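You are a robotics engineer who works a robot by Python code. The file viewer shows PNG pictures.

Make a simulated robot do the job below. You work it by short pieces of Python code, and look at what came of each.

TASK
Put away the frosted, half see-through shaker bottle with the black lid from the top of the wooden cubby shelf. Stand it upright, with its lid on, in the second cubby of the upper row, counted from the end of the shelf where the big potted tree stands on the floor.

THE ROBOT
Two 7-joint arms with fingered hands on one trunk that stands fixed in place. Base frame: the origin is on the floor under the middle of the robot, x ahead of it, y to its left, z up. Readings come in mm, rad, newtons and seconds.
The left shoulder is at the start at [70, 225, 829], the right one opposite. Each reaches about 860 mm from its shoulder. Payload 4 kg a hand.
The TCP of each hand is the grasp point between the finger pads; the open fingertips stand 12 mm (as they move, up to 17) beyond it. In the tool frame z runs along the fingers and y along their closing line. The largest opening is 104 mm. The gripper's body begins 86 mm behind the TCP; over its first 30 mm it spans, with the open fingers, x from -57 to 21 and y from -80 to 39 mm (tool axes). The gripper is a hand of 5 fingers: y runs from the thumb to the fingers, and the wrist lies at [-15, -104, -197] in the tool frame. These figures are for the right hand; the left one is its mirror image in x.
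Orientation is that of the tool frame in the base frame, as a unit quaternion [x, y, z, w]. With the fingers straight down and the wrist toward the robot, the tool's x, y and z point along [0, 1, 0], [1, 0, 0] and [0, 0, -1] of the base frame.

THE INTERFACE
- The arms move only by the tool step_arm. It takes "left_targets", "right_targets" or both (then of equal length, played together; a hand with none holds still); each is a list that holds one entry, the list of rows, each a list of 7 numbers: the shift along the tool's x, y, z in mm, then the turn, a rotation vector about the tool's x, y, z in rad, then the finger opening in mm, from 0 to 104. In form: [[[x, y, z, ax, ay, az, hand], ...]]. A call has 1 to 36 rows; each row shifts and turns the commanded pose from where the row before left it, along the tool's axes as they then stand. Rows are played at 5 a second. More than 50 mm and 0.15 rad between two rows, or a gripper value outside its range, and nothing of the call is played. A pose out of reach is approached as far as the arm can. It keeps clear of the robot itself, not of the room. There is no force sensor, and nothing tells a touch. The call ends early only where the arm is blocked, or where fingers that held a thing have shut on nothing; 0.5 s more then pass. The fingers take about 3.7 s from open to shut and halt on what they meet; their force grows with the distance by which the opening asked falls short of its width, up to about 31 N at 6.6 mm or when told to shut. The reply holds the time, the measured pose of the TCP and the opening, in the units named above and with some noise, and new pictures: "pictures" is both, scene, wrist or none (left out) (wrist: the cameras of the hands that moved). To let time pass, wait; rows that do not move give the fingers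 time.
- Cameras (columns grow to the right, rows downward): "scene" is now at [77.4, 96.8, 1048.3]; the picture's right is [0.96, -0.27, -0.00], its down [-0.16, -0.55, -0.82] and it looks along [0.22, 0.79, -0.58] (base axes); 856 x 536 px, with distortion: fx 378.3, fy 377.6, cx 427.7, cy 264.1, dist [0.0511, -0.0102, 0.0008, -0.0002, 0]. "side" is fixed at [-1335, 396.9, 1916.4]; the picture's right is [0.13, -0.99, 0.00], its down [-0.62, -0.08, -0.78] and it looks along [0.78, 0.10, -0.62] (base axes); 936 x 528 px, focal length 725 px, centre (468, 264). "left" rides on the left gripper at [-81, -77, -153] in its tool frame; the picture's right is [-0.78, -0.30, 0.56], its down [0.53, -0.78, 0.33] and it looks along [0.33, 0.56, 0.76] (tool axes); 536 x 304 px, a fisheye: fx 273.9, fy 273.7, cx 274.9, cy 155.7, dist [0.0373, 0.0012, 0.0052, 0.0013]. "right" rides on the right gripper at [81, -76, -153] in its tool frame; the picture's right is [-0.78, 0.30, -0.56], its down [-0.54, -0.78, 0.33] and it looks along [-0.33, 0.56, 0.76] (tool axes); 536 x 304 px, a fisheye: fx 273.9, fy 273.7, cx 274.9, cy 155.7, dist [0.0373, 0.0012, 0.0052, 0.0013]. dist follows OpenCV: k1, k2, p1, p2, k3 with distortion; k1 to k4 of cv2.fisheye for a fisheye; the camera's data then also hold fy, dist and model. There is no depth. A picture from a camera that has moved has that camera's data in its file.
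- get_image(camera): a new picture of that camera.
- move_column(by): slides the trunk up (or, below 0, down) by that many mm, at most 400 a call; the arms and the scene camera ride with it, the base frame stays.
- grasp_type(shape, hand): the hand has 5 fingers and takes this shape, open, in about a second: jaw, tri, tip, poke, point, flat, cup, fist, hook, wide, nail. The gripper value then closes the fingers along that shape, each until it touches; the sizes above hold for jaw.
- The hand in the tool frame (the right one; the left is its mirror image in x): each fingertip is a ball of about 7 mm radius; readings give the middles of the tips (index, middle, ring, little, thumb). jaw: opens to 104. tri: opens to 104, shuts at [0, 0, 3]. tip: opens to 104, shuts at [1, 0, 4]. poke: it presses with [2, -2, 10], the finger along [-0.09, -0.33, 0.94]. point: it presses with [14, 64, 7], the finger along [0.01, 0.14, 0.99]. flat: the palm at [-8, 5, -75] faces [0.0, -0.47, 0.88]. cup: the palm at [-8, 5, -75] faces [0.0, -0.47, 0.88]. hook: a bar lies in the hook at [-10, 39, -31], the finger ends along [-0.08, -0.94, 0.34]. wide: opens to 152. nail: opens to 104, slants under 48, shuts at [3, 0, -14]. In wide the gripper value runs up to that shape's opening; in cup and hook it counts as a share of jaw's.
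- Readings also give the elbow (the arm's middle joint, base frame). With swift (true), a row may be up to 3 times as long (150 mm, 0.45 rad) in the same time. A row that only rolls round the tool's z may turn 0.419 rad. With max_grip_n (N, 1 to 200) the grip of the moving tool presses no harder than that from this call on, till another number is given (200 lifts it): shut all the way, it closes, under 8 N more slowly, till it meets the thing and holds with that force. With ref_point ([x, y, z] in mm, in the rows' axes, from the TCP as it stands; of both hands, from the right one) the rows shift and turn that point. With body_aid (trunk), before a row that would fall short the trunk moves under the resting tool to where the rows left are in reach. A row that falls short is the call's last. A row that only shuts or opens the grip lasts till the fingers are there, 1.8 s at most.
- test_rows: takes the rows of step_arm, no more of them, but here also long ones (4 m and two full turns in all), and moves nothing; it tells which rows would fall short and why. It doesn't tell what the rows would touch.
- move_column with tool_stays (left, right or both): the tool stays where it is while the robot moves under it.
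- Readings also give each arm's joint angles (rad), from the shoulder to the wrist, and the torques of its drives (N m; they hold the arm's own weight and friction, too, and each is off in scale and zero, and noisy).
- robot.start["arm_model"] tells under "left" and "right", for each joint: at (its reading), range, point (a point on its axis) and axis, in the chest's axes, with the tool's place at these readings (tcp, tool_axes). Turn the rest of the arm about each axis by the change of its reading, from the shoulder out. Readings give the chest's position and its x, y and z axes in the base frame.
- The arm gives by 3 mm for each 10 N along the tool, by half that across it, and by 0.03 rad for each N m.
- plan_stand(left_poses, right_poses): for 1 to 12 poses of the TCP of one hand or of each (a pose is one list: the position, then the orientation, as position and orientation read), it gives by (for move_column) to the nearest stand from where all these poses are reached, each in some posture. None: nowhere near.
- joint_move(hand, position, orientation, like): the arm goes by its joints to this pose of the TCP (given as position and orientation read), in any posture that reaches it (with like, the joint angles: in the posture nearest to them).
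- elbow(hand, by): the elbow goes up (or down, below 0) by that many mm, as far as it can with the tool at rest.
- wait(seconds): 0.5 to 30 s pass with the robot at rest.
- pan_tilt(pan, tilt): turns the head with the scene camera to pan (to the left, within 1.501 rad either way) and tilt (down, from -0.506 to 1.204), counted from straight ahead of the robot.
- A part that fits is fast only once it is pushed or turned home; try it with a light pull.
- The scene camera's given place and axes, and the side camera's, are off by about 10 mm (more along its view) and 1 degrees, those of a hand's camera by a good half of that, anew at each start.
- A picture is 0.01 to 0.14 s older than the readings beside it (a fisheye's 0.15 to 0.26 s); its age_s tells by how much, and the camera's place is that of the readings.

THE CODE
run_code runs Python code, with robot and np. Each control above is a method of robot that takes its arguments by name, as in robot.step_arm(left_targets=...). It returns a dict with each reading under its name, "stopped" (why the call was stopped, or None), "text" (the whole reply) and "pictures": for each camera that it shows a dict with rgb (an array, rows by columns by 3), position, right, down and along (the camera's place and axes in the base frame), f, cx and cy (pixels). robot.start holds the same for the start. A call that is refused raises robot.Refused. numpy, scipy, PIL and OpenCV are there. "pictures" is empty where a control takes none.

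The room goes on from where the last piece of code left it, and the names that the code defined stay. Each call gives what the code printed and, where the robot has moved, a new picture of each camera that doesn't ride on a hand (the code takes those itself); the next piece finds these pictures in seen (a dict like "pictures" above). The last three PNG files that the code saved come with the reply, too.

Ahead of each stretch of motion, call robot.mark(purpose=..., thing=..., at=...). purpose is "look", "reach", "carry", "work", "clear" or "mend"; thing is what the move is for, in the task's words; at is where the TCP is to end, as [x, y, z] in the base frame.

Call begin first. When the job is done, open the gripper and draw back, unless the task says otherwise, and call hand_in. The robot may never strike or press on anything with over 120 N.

Request:
begin()

```text
The code runs in /workdir/runs/start0.
time_s: 0.0
left_position: [324.3, 473.2, 867.4]
left_orientation: [0.707, 0.707, 0.0, 0.0]
left_finger_gap: 103.8
left_shape: jaw
left_fingertips: [[-5.8, 57.8, 2.5], [10.8, 58.7, 4.0], [28.1, 59.1, -0.4], [43.2, 57.2, -19.3], [-0.2, -58.7, 2.5]]
left_joint angles: [-0.019, 1.422, 1.082, 1.979, 1.627, -1.993, 0.302]
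left_joint torques: [4.28, 14.01, 5.5, -1.06, -0.14, 0.69, -0.06]
left_elbow: [78.0, 553.3, 796.8]
right_position: [566.7, 67.6, 832.6]
right_orientation: [0.707, 0.707, 0.0, 0.0]
right_finger_gap: 103.6
right_shape: jaw
right_fingertips: [[5.7, 57.9, 2.8], [-10.4, 59.3, 3.2], [-27.6, 59.2, 0.5], [-42.6, 56.7, -18.9], [0.1, -58.9, 1.7]]
right_joint angles: [2.03, 0.099, -1.548, 1.37, -1.754, 1.538, -1.869]
right_joint torques: [15.81, 0.26, 5.97, -2.22, -1.26, -0.52, -0.04]
right_elbow: [364.6, -238.6, 975.2]
trunk travel left (down, up): [-324.0, 616.0]
chest position: [-0.2, 0.6, 828.7]
chest axes: [[1.0, 0.0004, -0.0001], [-0.0004, 1.0, -0.0002], [0.0001, 0.0002, 1.0]]
head pan, tilt: [1.295, 0.614]
at 0 s; pictures: scene, side
```

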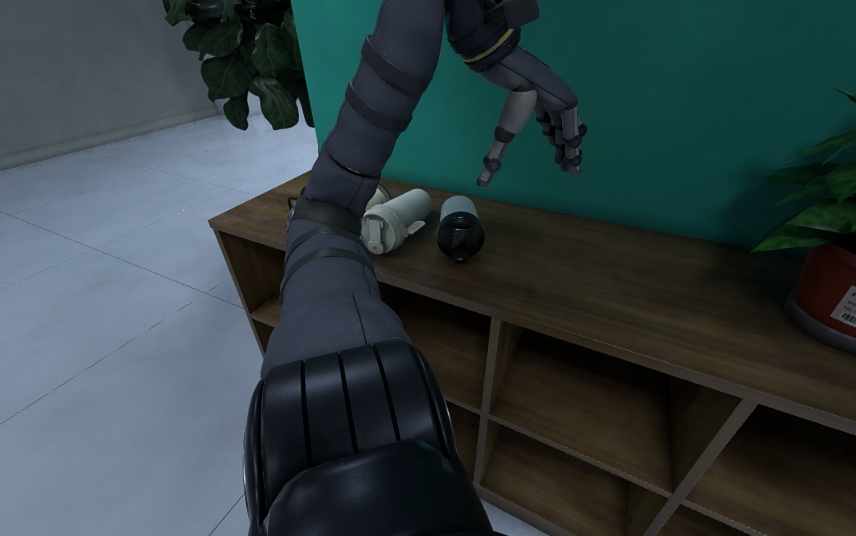

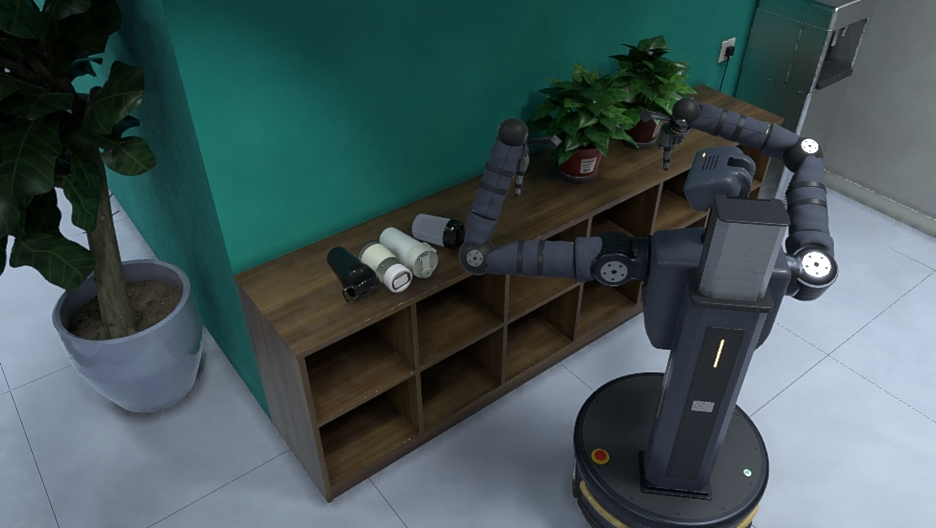

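```python
import numpy as np, cv2, json
from PIL import Image
print(robot.start.keys())
for k,p in robot.start['pictures'].items():
    print(k,{a:b for a,b in p.items() if a!='rgb'})
print(json.dumps(robot.start['arm_model'],default=str))
def save(p,name,box=None,s=3):
    a=p['rgb'] if isinstance(p,dict) else p
    im=Image.fromarray(np.asarray(a).astype(np.uint8))
    if box: im=im.crop(box)
    im=im.resize((int(im.width*s),int(im.height*s)),Image.LANCZOS)
    im.save(name)
P0=robot.start['pictures']
save(P0['scene'],'a.png',(330,150,530,300),6)
save(P0['side'],'b.png',(300,180,520,330),6)
r=robot.get_image(camera='left')
print(r.keys())
L0=r['pictures']['left']
print({a:b for a,b in L0.items() if a!='rgb'})
save(L0,'c.png',None,2)
```

```text
dict_keys(['stopped', 'text', 'time_s', 'left_position', 'left_orientation', 'left_finger_gap', 'left_shape', 'left_fingertips', 'left_joint angles', 'left_joint torques', 'left_elbow', 'right_position', 'right_orientation', 'right_finger_gap', 'right_shape', 'right_fingertips', 'right_joint angles', 'right_joint torques', 'right_elbow', 'trunk travel left (down, up)', 'chest position', 'chest axes', 'head pan, tilt', 'pictures', 'arm_model'])
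scene {'position': array([  77.4,   96.8, 1048.3]), 'right': array([ 9.623e-01, -2.720e-01, -1.000e-04]), 'down': array([-0.1569, -0.5547, -0.8171]), 'along': array([ 0.2222,  0.7863, -0.5765]), 'f': 378.3, 'cx': 427.7, 'cy': 264.1, 'fy': 377.6, 'dist': array([ 0.0511, -0.0102,  0.0008, -0.0002,  0.    ]), 'model': 'radial', 'age_s': 0.035}
right {'position': array([489.4, 149.8, 986.3]), 'right': array([ 0.2984, -0.7749,  0.5572]), 'down': array([-0.7754, -0.5372, -0.3319]), 'along': array([ 0.5565, -0.333 , -0.7612]), 'f': 273.9, 'cx': 274.9, 'cy': 155.7, 'fy': 273.7, 'dist': array([0.0373, 0.0012, 0.0052, 0.0013]), 'model': 'fisheye', 'age_s': 0.209}
left {'position': array([ 249.6,  394. , 1020.2]), 'right': array([-0.2958, -0.7776, -0.5548]), 'down': array([-0.7765,  0.5339, -0.3345]), 'along': array([ 0.5564,  0.3319, -0.7618]), 'f': 273.9, 'cx': 274.9, 'cy': 155.7, 'fy': 273.7, 'dist': array([0.0373, 0.0012, 0.0052, 0.0013]), 'model': 'fisheye', 'age_s': 0.156}
side {'position': array([-1335. ,   396.9,  1916.4]), 'right': array([ 0.1311, -0.9914,  0.    ]), 'down': array([-0.6151, -0.0813, -0.7843]), 'along': array([ 0.7775,  0.1028, -0.6204]), 'f': 725.3, 'cx': 468.0, 'cy': 264.0, 'age_s': 0.034}
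{"left": {"at": [-0.0199, 1.42209, 1.08158, 1.97833, 1.62647, -1.99317, 0.30264], "range": [[-1.15192, 2.96706], [-0.40143, 2.56563], [-2.56563, 2.56563], [0.03491, 2.51327], [-2.86234, 2.86234], [-2.00713, 2.00713], [-3.00197, 3.00197]], "point": [[69.9, 154.8, 0.1], [69.9, 224.8, 0.1], [69.6, 322.7, -14.5], [78.7, 553.8, -31.4], [126.9, 546.0, 57.2], [221.4, 488.6, 236.7], [254.6, 488.6, 192.7]], "axis": [[0.0, -1.0, -0.0002], [0.9998, 0.0, -0.0197], [0.0029, -0.989, 0.148], [0.8734, -0.0695, -0.482], [-0.4483, 0.2721, -0.8515], [-0.2387, -0.9544, -0.1793], [-0.602, 0.0006, 0.7985]], "slides": [false, false, false, false, false, false, false], "tcp": [325.9, 473.5, 39.4], "tool_axes": [[0.0008, 1.0, -0.0001], [1.0, -0.0008, 0.0002], [0.0002, -0.0001, -1.0]]}, "right": {"at": [2.02912, 0.09861, -1.54758, 1.37078, -1.7544, 1.53798, -1.8689], "range": [[-1.15192, 2.96706], [-0.40143, 2.56563], [-2.56563, 2.56563], [0.03491, 2.51327], [-2.86234, 2.86234], [-2.00713, 2.00713], [-3.00197, 3.00197]], "point": [[69.9, -155.2, 0.0], [69.9, -225.2, 0.0], [158.2, -235.0, 43.6], [365.9, -237.8, 146.6], [408.3, -148.9, 170.0], [461.8, 52.5, 201.8], [494.9, 52.5, 157.8]], "axis": [[0.0, -1.0, -0.0002], [0.4426, 0.0002, -0.8967], [0.8924, -0.0986, 0.4404], [-0.4445, -0.0232, 0.8955], [0.2538, 0.9554, 0.1508], [-0.7634, 0.2936, -0.5753], [0.6019, 0.0004, -0.7986]], "slides": [false, false, false, false, false, false, false], "tcp": [566.3, 67.6, 4.5], "tool_axes": [[-0.0003, 1.0, 0.0003], [1.0, 0.0003, 0.0001], [0.0001, 0.0003, -1.0]]}}
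dict_keys(['stopped', 'text', 'taken', 'pictures'])
{'position': array([ 249.6,  394. , 1020.2]), 'right': array([-0.2958, -0.7776, -0.5548]), 'down': array([-0.7765,  0.5339, -0.3345]), 'along': array([ 0.5564,  0.3319, -0.7618]), 'f': 273.9, 'cx': 274.9, 'cy': 155.7, 'fy': 273.7, 'dist': array([0.0373, 0.0012, 0.0052, 0.0013]), 'model': 'fisheye', 'age_s': 0.156}
at 0 s; pictures: a.png, b.png, c.png
```

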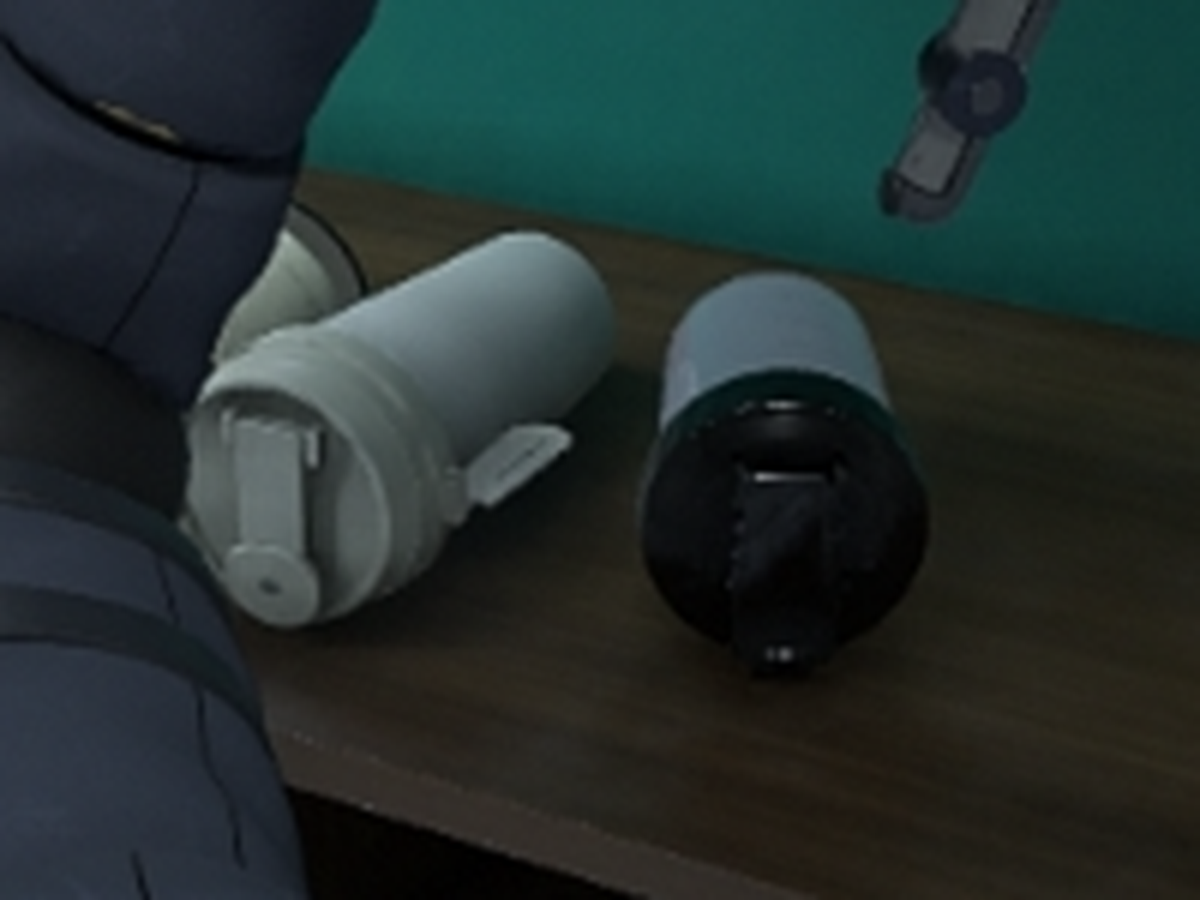

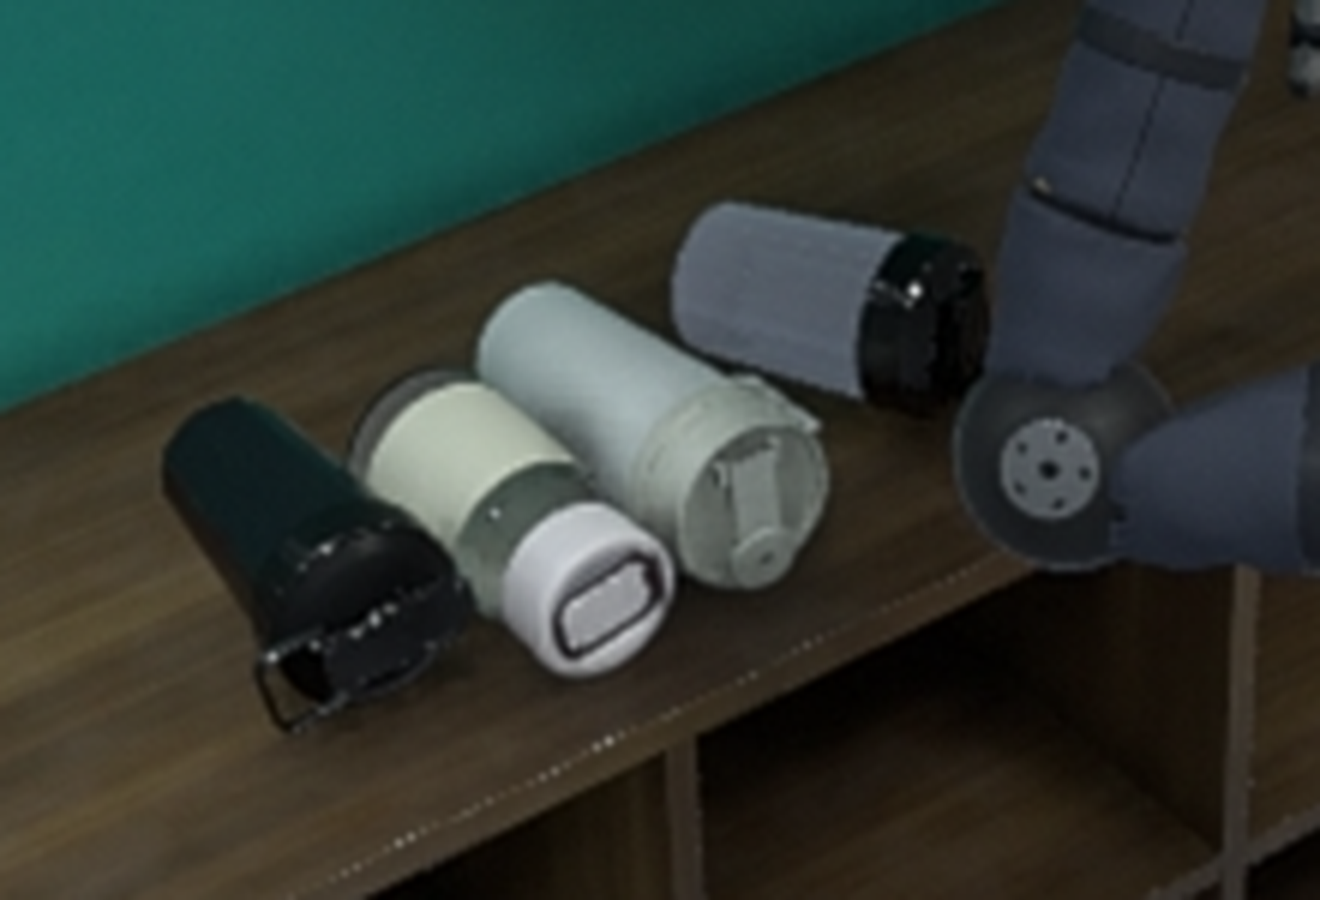

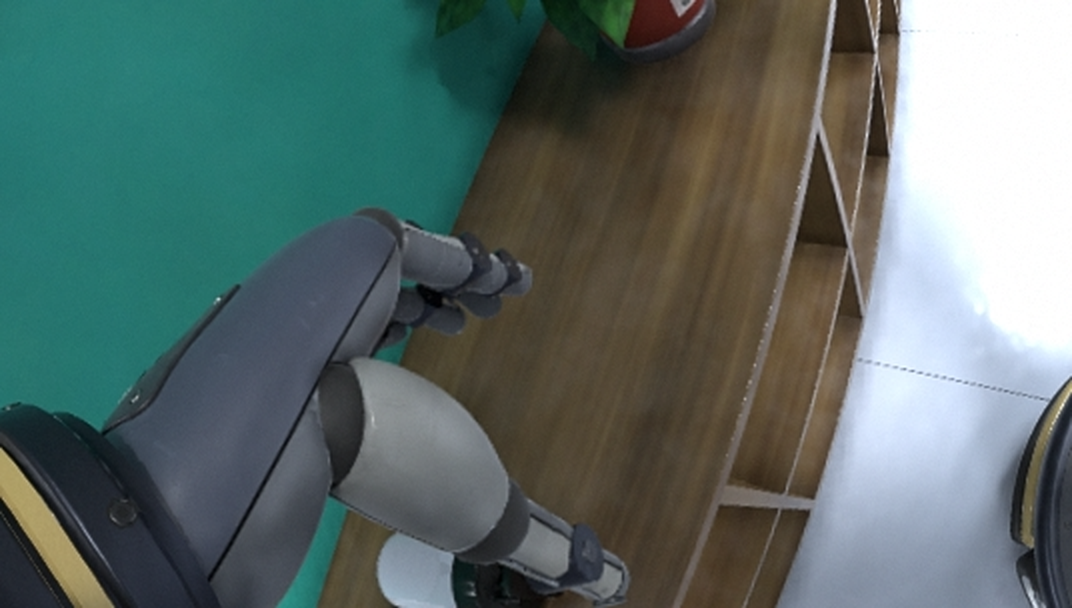

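```python
def gam(p,g=0.6):
    a=(p['rgb'] if isinstance(p,dict) else p).astype(float)/255
    return (a**g*255).astype(np.uint8)
def grid(p,name,box,s,step=20,g=0.6):
    a=gam(p,g)
    im=Image.fromarray(a).crop(box)
    im=np.array(im.resize((int(im.width*s),int(im.height*s)),Image.LANCZOS))
    x0,y0,x1,y1=box
    for x in range((x0//step+1)*step,x1,step):
        X=int((x-x0+0.5)*s); cv2.line(im,(X,0),(X,8),(255,255,0),1); cv2.putText(im,str(x),(X-12,20),0,0.4,(255,255,0),1)
        for y in range((y0//step+1)*step,y1,step):
            Y=int((y-y0+0.5)*s); cv2.circle(im,(X,Y),1,(255,255,0),-1)
    for y in range((y0//step+1)*step,y1,step):
        Y=int((y-y0+0.5)*s); cv2.putText(im,str(y),(0,Y+4),0,0.4,(255,255,0),1)
    Image.fromarray(im).save(name)
grid(P0['side'],'a.png',(220,230,520,520),4)
grid(P0['side'],'b.png',(440,160,740,420),4)
grid(P0['scene'],'c.png',(190,150,856,536),2,step=40)
```

```text
at 0 s; pictures: a.png, b.png, c.png
```

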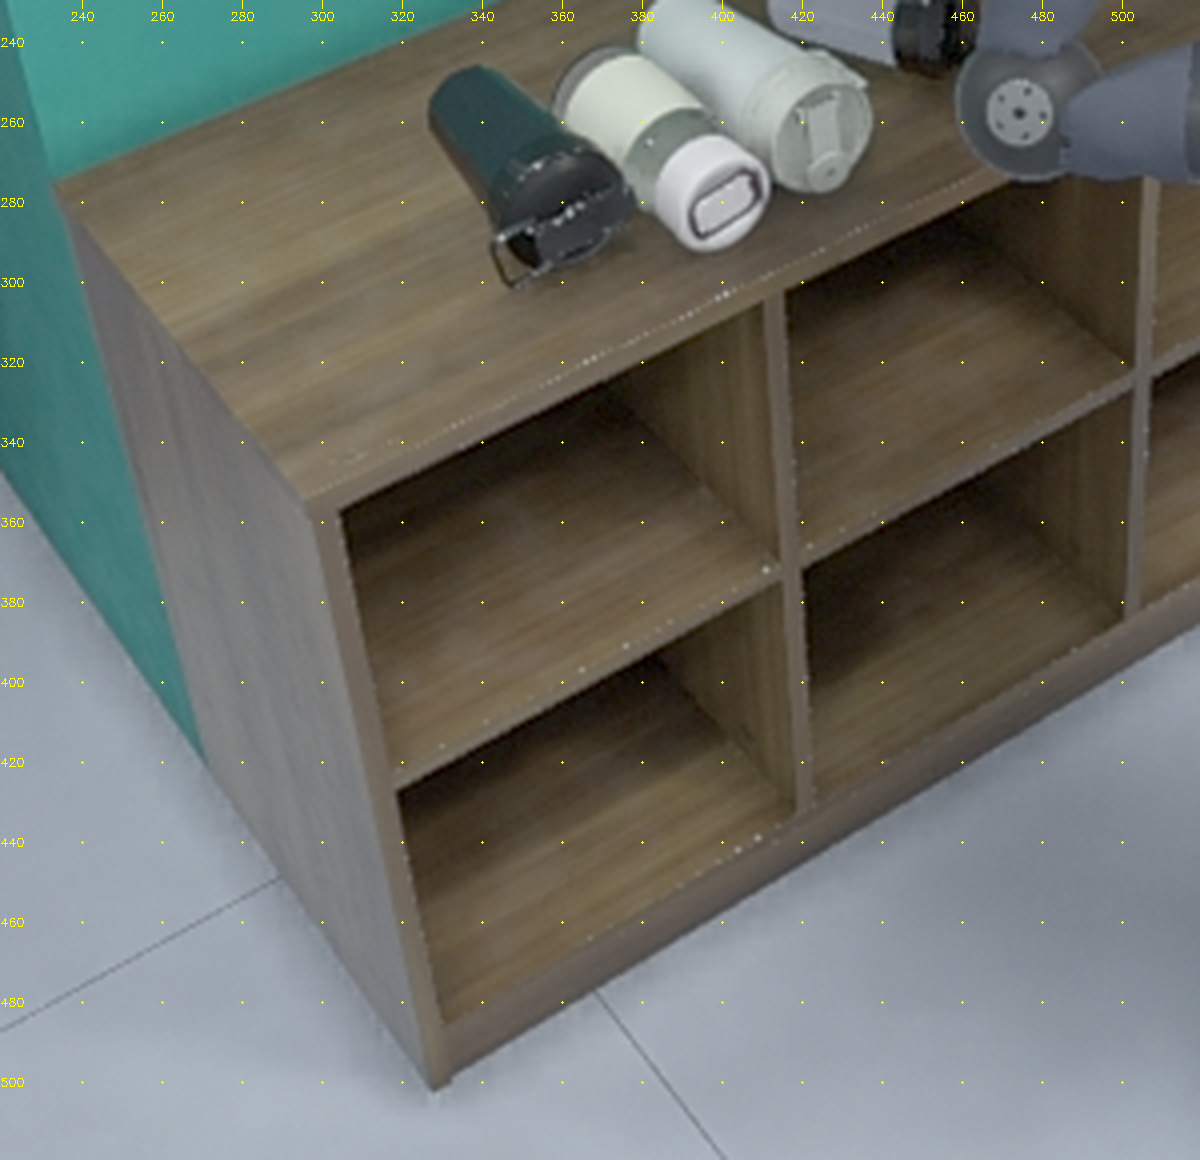

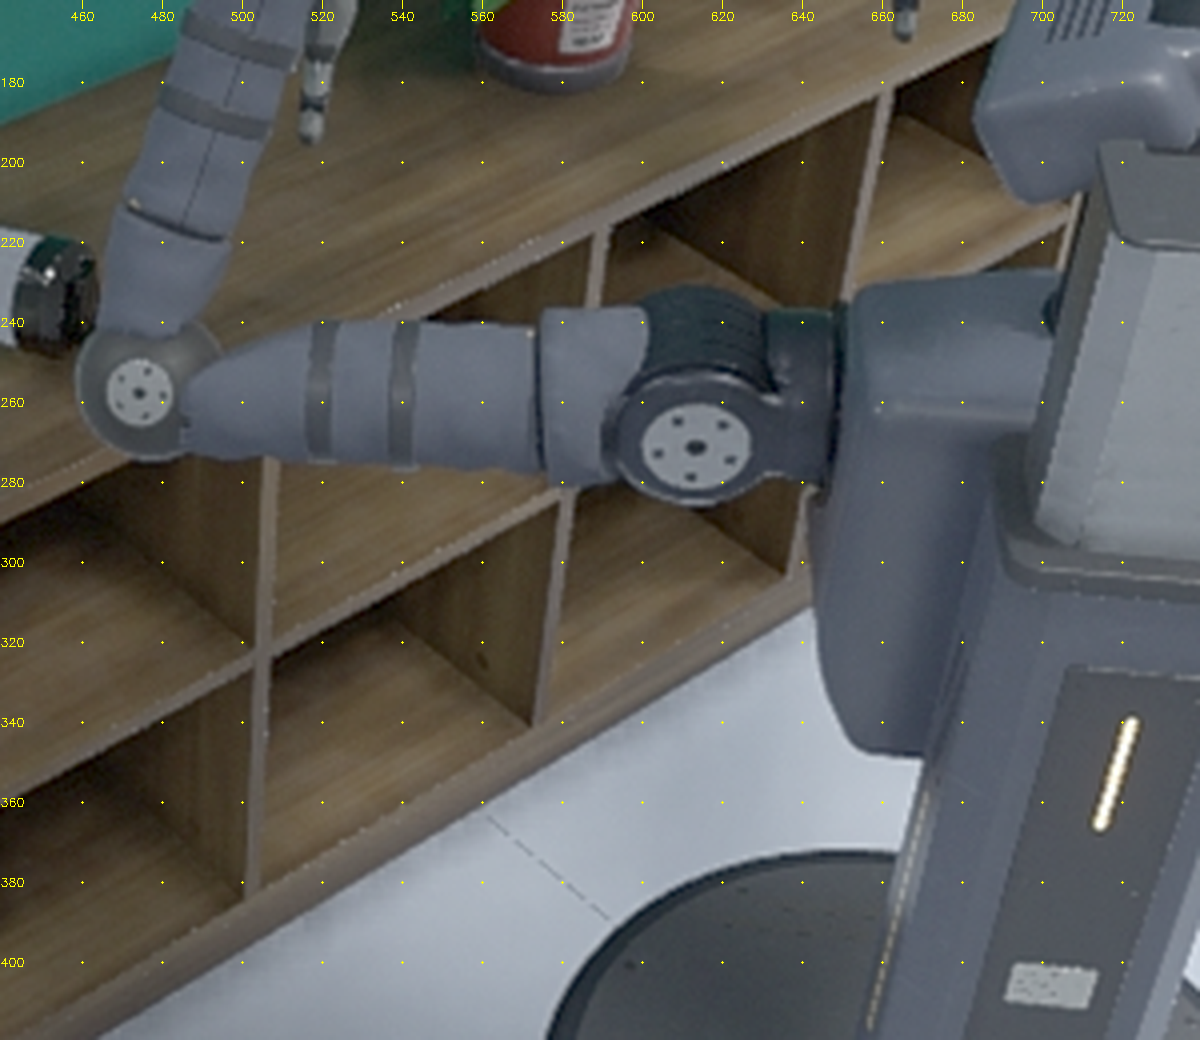

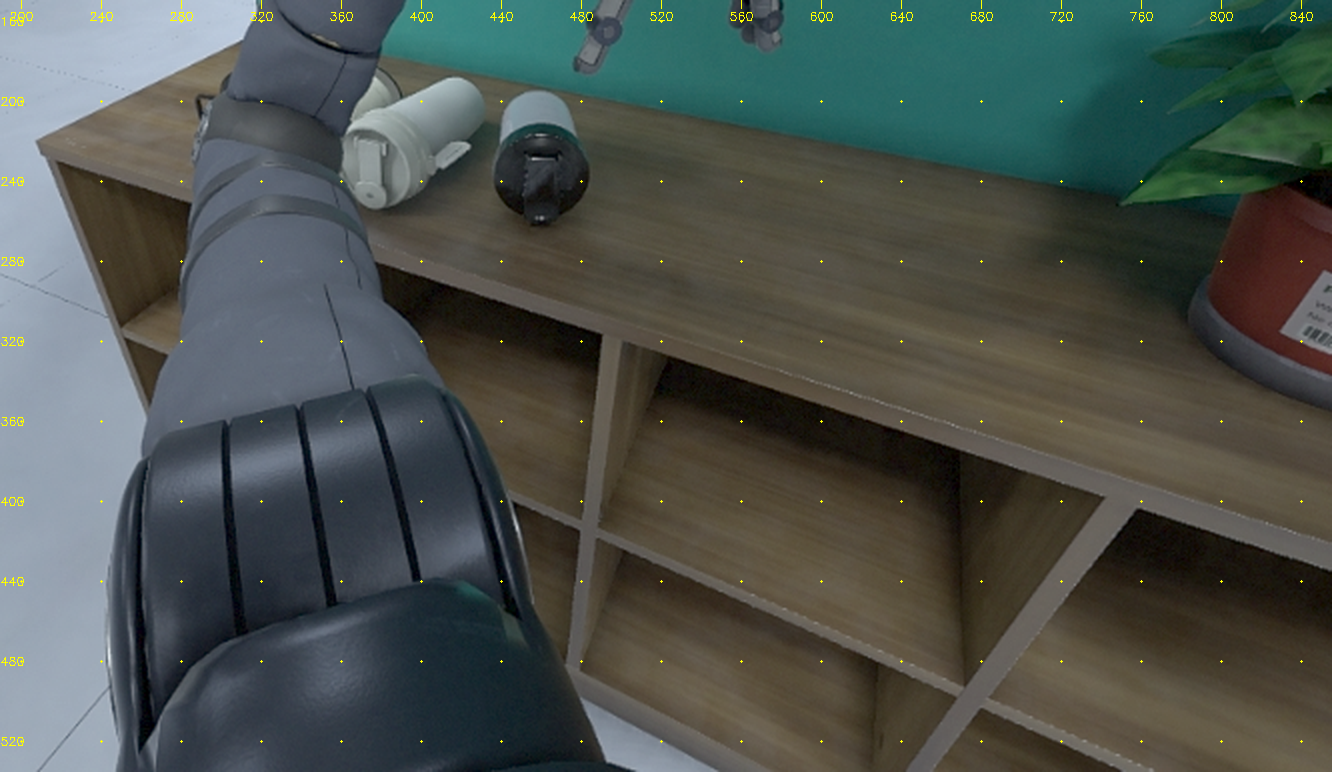

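```python
from scipy.spatial.transform import Rotation as Rot
from scipy.optimize import least_squares
np.set_printoptions(precision=3,suppress=True,linewidth=160)
def Rc(p):
    M=np.array([p['right'],p['down'],p['along']],float).T
    u,s,v=np.linalg.svd(M); return u@v
def Kof(p): return np.array([[p['f'],0,p['cx']],[0,p.get('fy',p['f']),p['cy']],[0,0,1.]])
def ray(p,uv):
    pt=np.array(uv,float).reshape(1,1,2)
    m=p.get('model')
    if m=='fisheye': n=cv2.fisheye.undistortPoints(pt,Kof(p),np.array(p['dist'],float)).ravel()
    elif m=='radial': n=cv2.undistortPoints(pt,Kof(p),np.array(p['dist'],float)).ravel()
    else: n=np.array([(uv[0]-p['cx'])/p['f'],(uv[1]-p['cy'])/p['f']])
    d=Rc(p)@np.array([n[0],n[1],1.]); return np.array(p['position'],float),d/np.linalg.norm(d)
def proj(p,X):
    X=np.atleast_2d(np.array(X,float)); c=(X-np.array(p['position']))@Rc(p)
    m=p.get('model')
    if m=='fisheye':
        r=np.hypot(c[:,0],c[:,1]); th=np.arctan2(r,c[:,2]); k=p['dist']
        td=th*(1+k[0]*th**2+k[1]*th**4+k[2]*th**6+k[3]*th**8)
        return np.c_[p['f']*td*c[:,0]/r+p['cx'],p['fy']*td*c[:,1]/r+p['cy']]
    d=np.array(p['dist'],float) if m=='radial' else np.zeros(5)
    return cv2.projectPoints(c.reshape(-1,1,3),np.zeros(3),np.zeros(3),Kof(p),d)[0].reshape(-1,2)
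def tri(*obs):
    A=np.zeros((3,3));b=np.zeros(3);rs=[ray(p,uv) for p,uv in obs]
    for o,d in rs:
        M=np.eye(3)-np.outer(d,d);A+=M;b+=M@o
    X=np.linalg.solve(A,b)
    return X,[float(np.linalg.norm(np.cross(X-o,d))) for o,d in rs]
def onz(p,uv,z):
    o,d=ray(p,uv); return o+d*(z-o[2])/d[2]
S,D=P0['scene'],P0['side']
print('top front left',tri((S,(208.5,220.5)),(D,(295.5,354))))
print('div2 mid',tri((S,(484.5,414.5)),(D,(505,323))))
print('div3 top',tri((S,(749,401)),(D,(590,216.5))))
print('div3 mid',tri((S,(675.5,498)),(D,(581,282))))
print('div2 bottom',tri((S,(476,483)),(D,(502.5,382.5))))
print('left mid',tri((S,(250,315)),(D,(318.5,426))))
print('floor corner',onz(D,(328.5,502.5),0), onz(D,(271,421),0), onz(D,(640,311),0),onz(D,(470,416),0))
print('left thumb',tri((S,(483,181)),(D,(517,191))))
grid(P0['left'],'a.png',(0,0,536,304),2.5,step=40,g=0.8)
grid(P0['right'],'b.png',(0,0,536,304),2.5,step=40,g=0.8)
```

```text
top front left (array([-175.412,  960.782,  650.473]), [18.99826239947667, 18.998262399476786])
div2 mid (array([307.24 , 494.974, 379.716]), [6.136150528597366, 6.1361505285971525])
div3 top (array([515.546, 266.2  , 658.307]), [3.7422713598312507, 3.7422713598313297])
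div3 mid (array([531.758, 269.681, 391.126]), [1.0359862858202695, 1.035986285819897])
div2 bottom (array([308.608, 494.588, 110.707]), [5.524383551684055, 5.524383551684123])
left mid (array([-160.295,  944.364,  373.182]), [15.346910127881337, 15.346910127881264])
floor corner [-134.847  978.916    0.   ] [ 141.42  1256.598    0.   ] [859.742   4.169   0.   ] [249.763 599.665   0.   ]
left thumb (array([257.444, 478.097, 885.193]), [12.506603862674098, 12.506603862674316])
at 0 s; pictures: a.png, b.png
```

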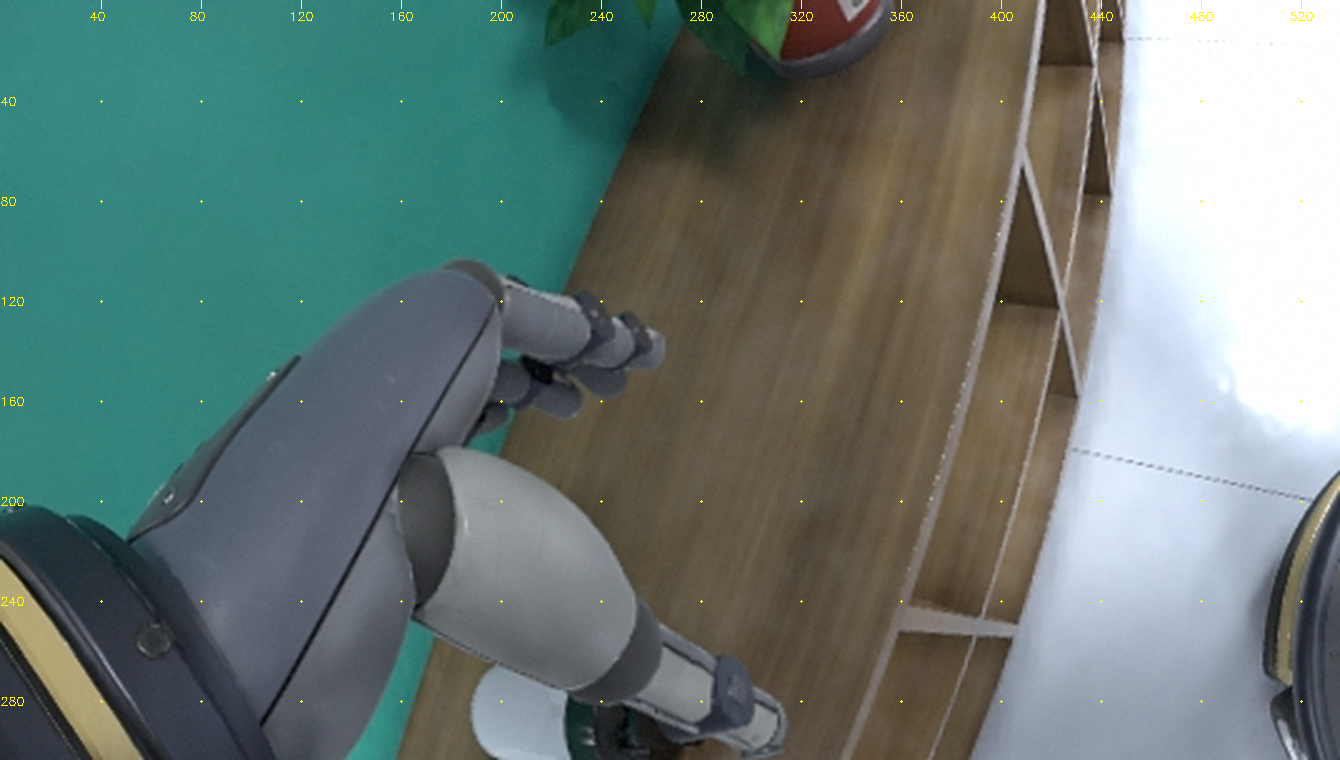

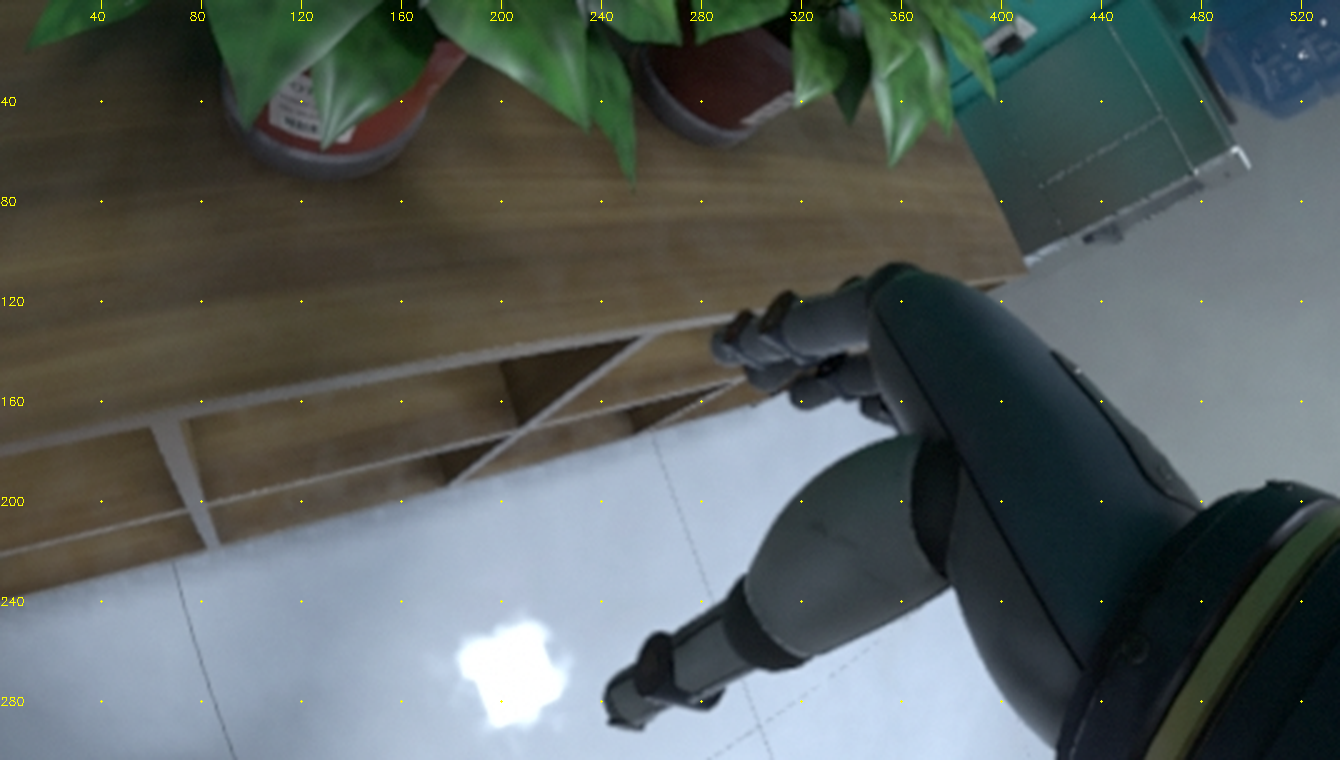

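```python
def avg(cam,n=6):
    ps=[robot.get_image(camera=cam)['pictures'][cam] for i in range(n)]
    p=dict(ps[-1]); p['rgb']=np.mean([q['rgb'].astype(float) for q in ps],0)
    for k in ('position','right','down','along'): p[k]=np.mean([q[k] for q in ps],0)
    return p
S=avg('scene');D=avg('side');L=avg('left');Rr=avg('right')
print(np.abs(S['rgb']-P0['scene']['rgb']).mean())
def patches(p,pts,name,h=14,s=10,cols=4,g=0.6,marks=None):
    a=gam(p,g); a=np.pad(a,((h,h),(h,h),(0,0)))
    tiles=[]
    for i,(x,y) in enumerate(pts):
        xi,yi=int(round(x)),int(round(y))
        t=a[yi:yi+2*h+1,xi:xi+2*h+1]
        t=cv2.resize(t,None,fx=s,fy=s,interpolation=cv2.INTER_CUBIC)
        X=int((x-xi+h+.5)*s);Y=int((y-yi+h+.5)*s)
        cv2.drawMarker(t,(X,Y),(255,0,0),cv2.MARKER_CROSS,10,1)
        cv2.putText(t,f"{i}:{x:.1f},{y:.1f}",(2,12),0,0.45,(255,255,0),1)
        t[:,-1]=255;t[-1]=255
        tiles.append(t)
    while len(tiles)%cols: tiles.append(np.zeros_like(tiles[0]))
    Image.fromarray(np.vstack([np.hstack(tiles[i:i+cols]) for i in range(0,len(tiles),cols)])).save(name)
patches(D,[(295.5,354),(232.5,275.5),(328.5,502.5),(304,357.5),(413,302.5),(417.5,372.5),(420.5,431),(505,323),(502.5,382.5),(590,216.5),(574,340),(660.5,183),(318.5,426),(271,421),(330,485),(517,191)],'a.png')
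patches(S,[(208.5,220.5),(217,230),(250,313),(495.5,318),(484.5,414.5),(476,483),(749,401),(675.5,498),(483,181),(575,170)],'b.png')
patches(L,[(361,246),(390,249.5),(405,251.5),(409,62),(424,121),(431,157),(438,26),(445,76)],'c.png')
```

```text
0.6575853210582601
at 0 s; pictures: a.png, b.png, c.png
```

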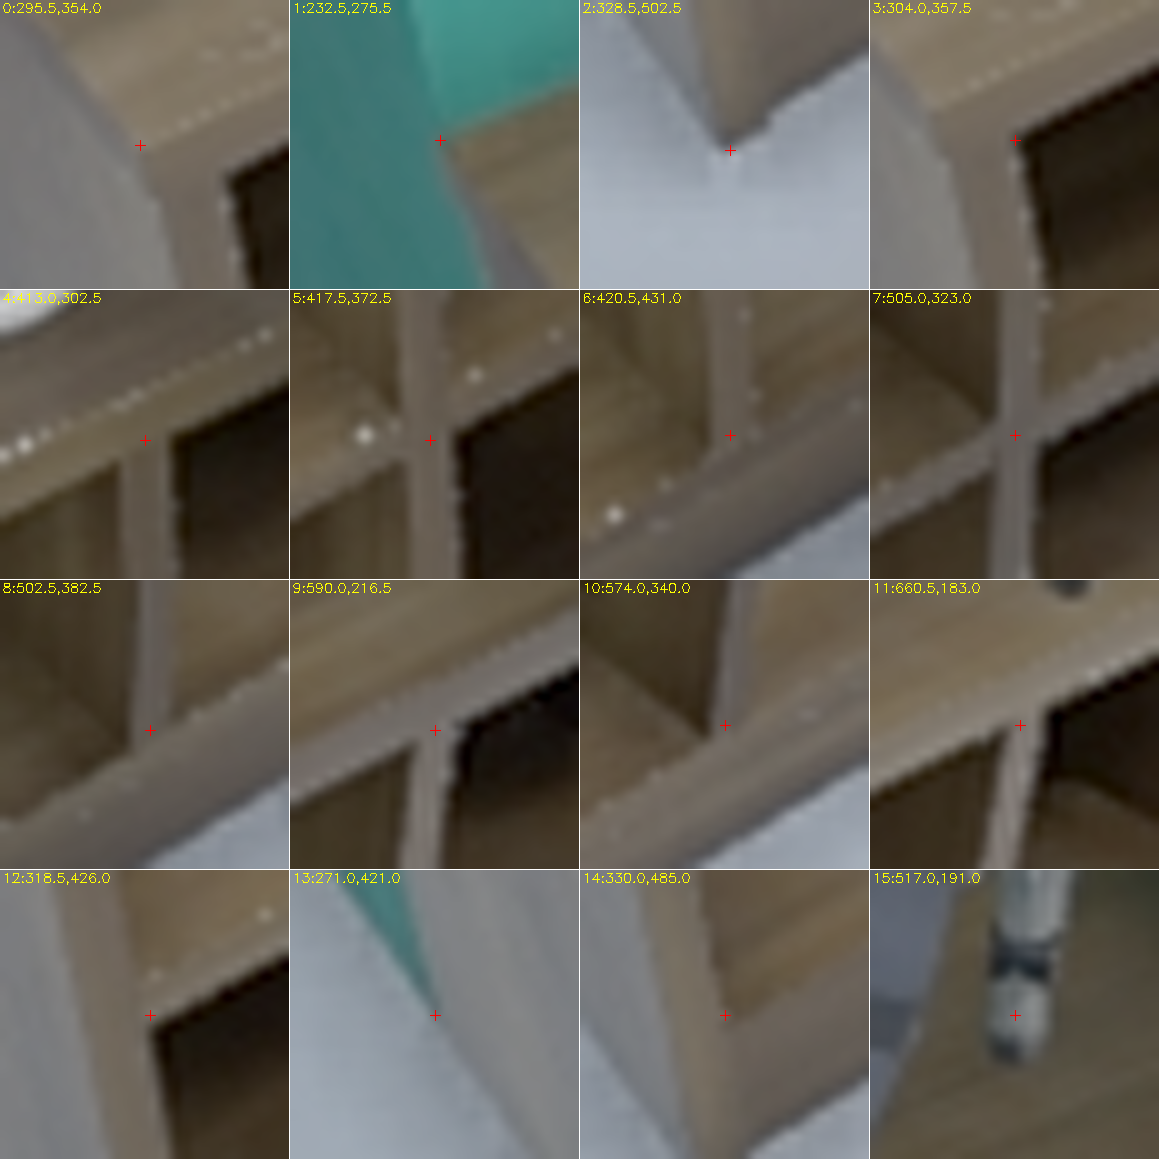

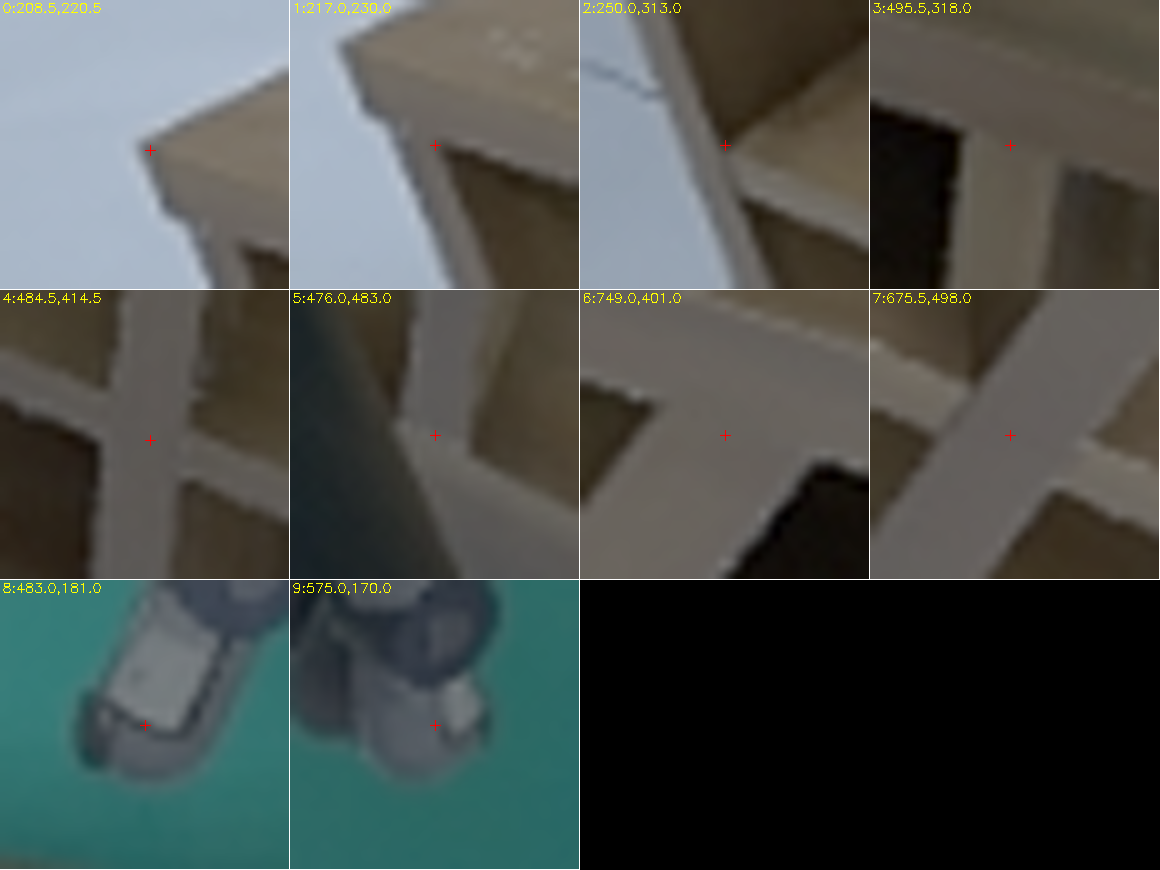

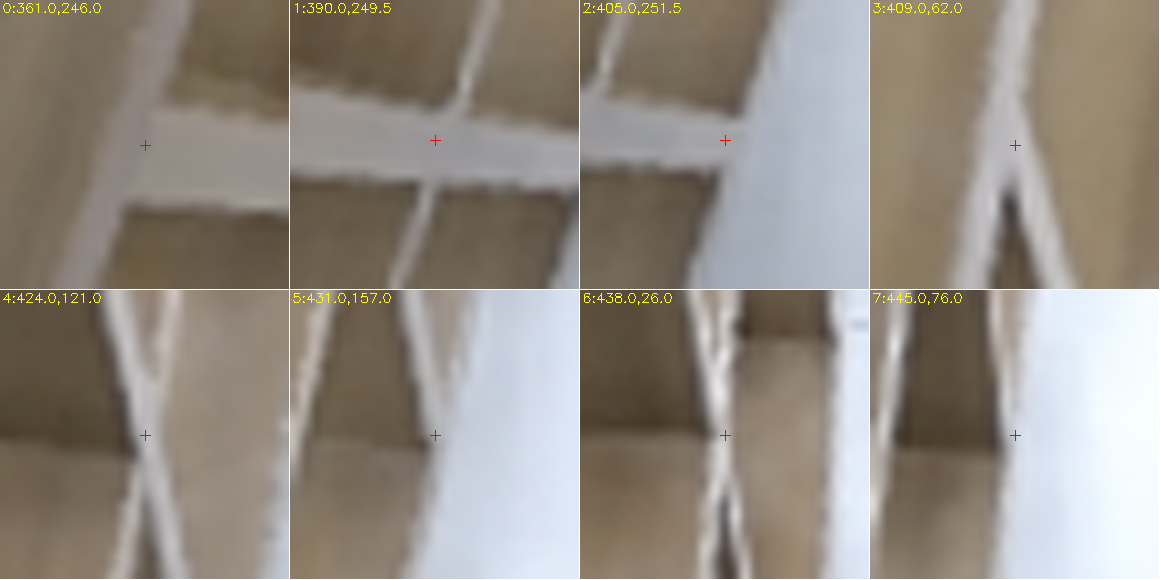

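```python
patches(Rr,[(67,168),(78,202),(83,218),(257,134),(206,172),(180,193),(410,108),(250,281),(291,139)],'a.png')
st=robot.start
def toolR(q): return Rot.from_quat(q).as_matrix()
def tipw(st,h,i): return np.array(st[h+'_position'])+toolR(st[h+'_orientation'])@np.array(st[h+'_fingertips'][i])
def adj(p,d):
    q=dict(p); R=Rc(p)@Rot.from_rotvec(d[3:]).as_matrix()
    q['position']=np.array(p['position'])+Rc(p)@d[:3]; q['right'],q['down'],q['along']=R.T
    return q
# shelf params: ox,oy,yaw,u1,pitch,ztop,zund,zmid,zbot,depth,uin
names='ox oy yaw u1 pitch ztop zund zmid zbot depth uin'.split()
x0=np.array([-160,950,-0.77,330,320,665,645,380,100,390,20.])
def SP(x,u,v,z):
    c,s=np.cos(x[2]),np.sin(x[2]); return np.array([x[0]+u*c-v*s,x[1]+u*s+v*c,z])
def pts(x):
    ox,oy,yaw,u1,pi,zt,zu,zm,zb,dp,ui=x[:11]
    d=lambda k,z:SP(x,u1+(k-1)*pi,0,z)
    return {'D':[(SP(x,0,0,zt),(295.3,354)),(SP(x,0,dp,zt),(232.5,275.5)),(SP(x,0,0,0),(328,502.3)),(SP(x,ui,0,zu),(304,357.3)),(d(1,zu),(413,303)),(d(1,zm),(417.5,371.5)),(d(1,zb),(420.5,432)),(d(2,zm),(505,323.3)),(d(2,zb),(502.5,383.5)),(d(3,zu),(590,216.5)),(d(3,zb),(574,340.5)),(d(4,zu),(660.5,182.5)),(SP(x,ui,0,zm),(318.3,425.7)),(SP(x,0,dp,0),(271,421)),(tipw(st,'left',4),(517,192.5))],
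     'S':[(SP(x,0,0,zt),(207,220)),(SP(x,ui,0,zu),(217.3,230)),(SP(x,ui,0,zm),(251,315.5)),(d(2,zu),(495.7,318)),(d(2,zm),(484,414.3)),(d(2,zb),(476,483.3)),(d(3,zu),(750.7,400.7)),(d(3,zm),(675.8,498.3)),(tipw(st,'left',4),(484,181.5))],
     'L':[(d(2,zu),(360.5,247)),(d(2,zm),(391,250.3)),(d(2,zb),(405.5,251.7)),(d(3,zu),(409.3,61.5)),(d(3,zm),(424.3,120.5)),(d(4,zm),(437.7,26))],
     'R':[(d(3,zu),(67,168)),(d(3,zm),(78,202)),(d(3,zb),(83,218)),(d(4,zu),(257,134)),(d(4,zm),(206,172)),(d(4,zb),(180,193))]}
cams={'D':D,'S':S,'L':L,'R':Rr}
def res(x):
    out=[]
    P=pts(x)
    for i,k in enumerate('DSLR'):
        d=x[11+6*i:17+6*i]; c=adj(cams[k],d)
        for X,uv in P[k]: out+=list((proj(c,X)[0]-uv)/0.7)
        sc=1 if k in 'DS' else 0.55
        out+=list(d[:3]/(np.array([6,6,10])*sc))+list(d[3:]/(0.011*sc))
    return np.array(out)
sol=least_squares(res,np.r_[x0,np.zeros(24)],x_scale='jac',loss='soft_l1')
x=sol.x
cov=np.linalg.inv(sol.jac.T@sol.jac)
for n,v,e in zip(names,x,np.sqrt(np.diag(cov))): print(n,round(v,3),round(e,3))
print(x[11:].reshape(4,6)); print(res(x).round(1))
print(proj(L,[tipw(st,'left',i) for i in range(5)]),proj(Rr,[tipw(st,'right',i) for i in range(5)]))
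patches(L,proj(L,[tipw(st,'left',i) for i in range(5)]),'b.png')
```

```text
ox -163.574 3.676
oy 972.229 3.736
yaw -0.783 0.004
u1 343.508 2.256
pitch 333.601 1.485
ztop 631.736 2.242
zund 609.684 1.954
zmid 345.333 2.57
zbot 65.407 3.718
depth 382.165 3.712
uin 18.994 1.794
[[  5.424   4.485  -4.981  -0.008  -0.001  -0.   ]
 [ -0.532   5.003   1.23   -0.004   0.023   0.033]
 [ -0.592  -1.603  -1.853  -0.008   0.005   0.003]
 [  1.441  -1.739 -25.443  -0.007   0.017  -0.001]]
[ 1.   0.4 -0.5 -0.4 -0.8  0.   0.4 -0.2 -0.3  1.  -0.5 -0.5  0.8 -0.1  0.  -0.4 -0.2 -0.2 -0.4  0.1 -0.3  0.2  0.4 -1.4 -0.3 -0.4  0.   1.   1.   1.   0.9
  0.7 -0.5 -0.8 -0.1 -0.   1.1 -0.4 -0.3  0.2 -0.6  0.6 -0.3  0.7  0.2 -0.2  0.3 -0.8 -0.5  0.6  0.3  0.1  0.1 -0.7 -0.1  0.8  0.1 -0.3  2.1  3.  -0.1 -0.2
  0.1  0.   0.3  0.1 -0.5 -2.6  0.4  2.7  0.1  0.5 -0.2 -0.5 -0.3 -1.3  0.8  0.5 -1.  -0.4  0.5  0.2  2.1 -0.3  0.6 -0.3  0.2  0.4 -2.9  1.3  0.4 -0.5 -4.6
 -1.1  2.9 -0.2]
[[262.127 140.863]
 [247.476 151.939]
 [228.715 160.949]
 [200.261 165.116]
 [307.863 290.302]] [[290.354 141.038]
 [305.165 150.757]
 [322.014 160.797]
 [350.257 165.332]
 [246.44  288.197]]
at 0 s; pictures: a.png, b.png
```

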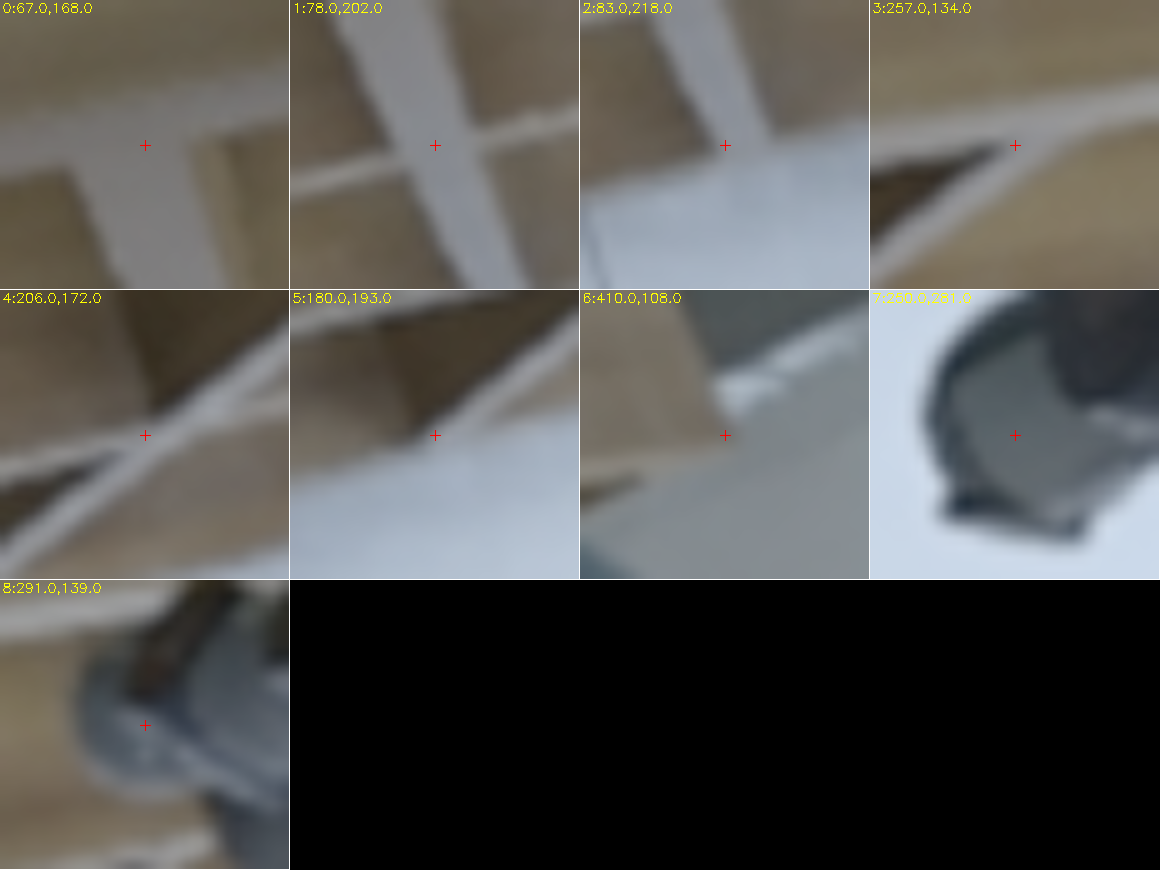

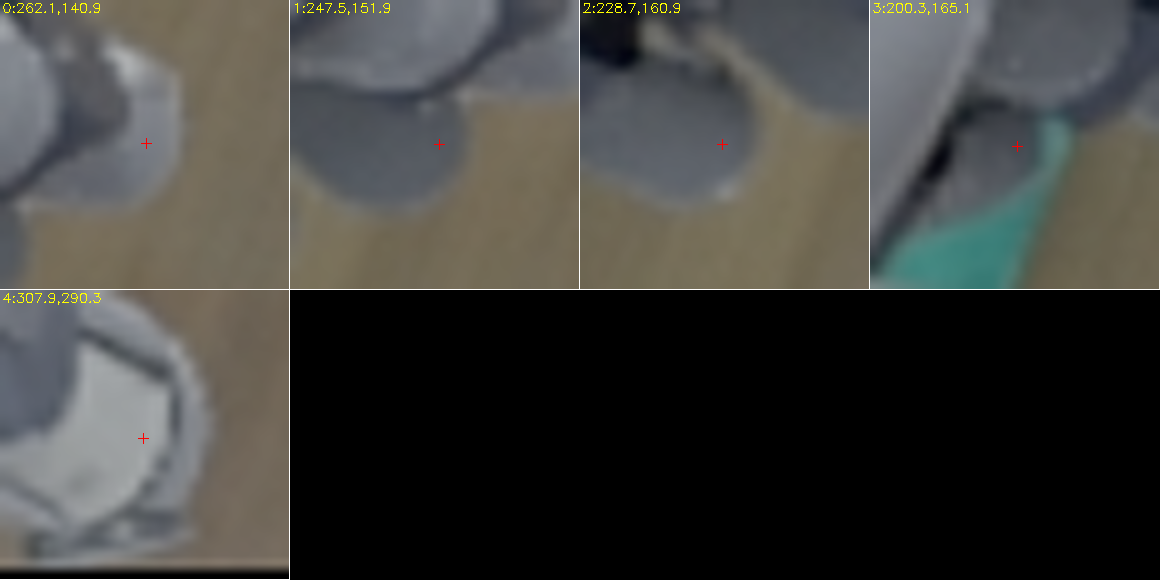

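```python
patches(D,[(613.3,271),(816.5,264),(474.3,257.7),(809.5,146),(665.5,166.5),(783,121),(700,85),(514,132)],'a.png',g=0.9)
Dn=adj(D,x[11:17]);Sn=adj(S,x[17:23])
grid(S,'b.png',(460,80,610,200),7,step=10)
print(proj(Sn,[tipw(st,'left',i) for i in range(5)]),proj(S,[tipw(st,'left',i) for i in range(5)]))
print(proj(Dn,[tipw(st,'right',i) for i in range(5)]))
```

```text
[[573.435 169.334]
 [565.771 165.763]
 [558.79  157.803]
 [553.606 139.751]
 [484.064 180.976]] [[585.892 179.203]
 [578.238 175.28 ]
 [571.419 167.008]
 [566.735 148.764]
 [495.142 188.627]]
[[660.292 147.139]
 [665.727 147.379]
 [671.765 146.98 ]
 [678.16  141.963]
 [665.321 167.224]]
at 0 s; pictures: a.png, b.png
```

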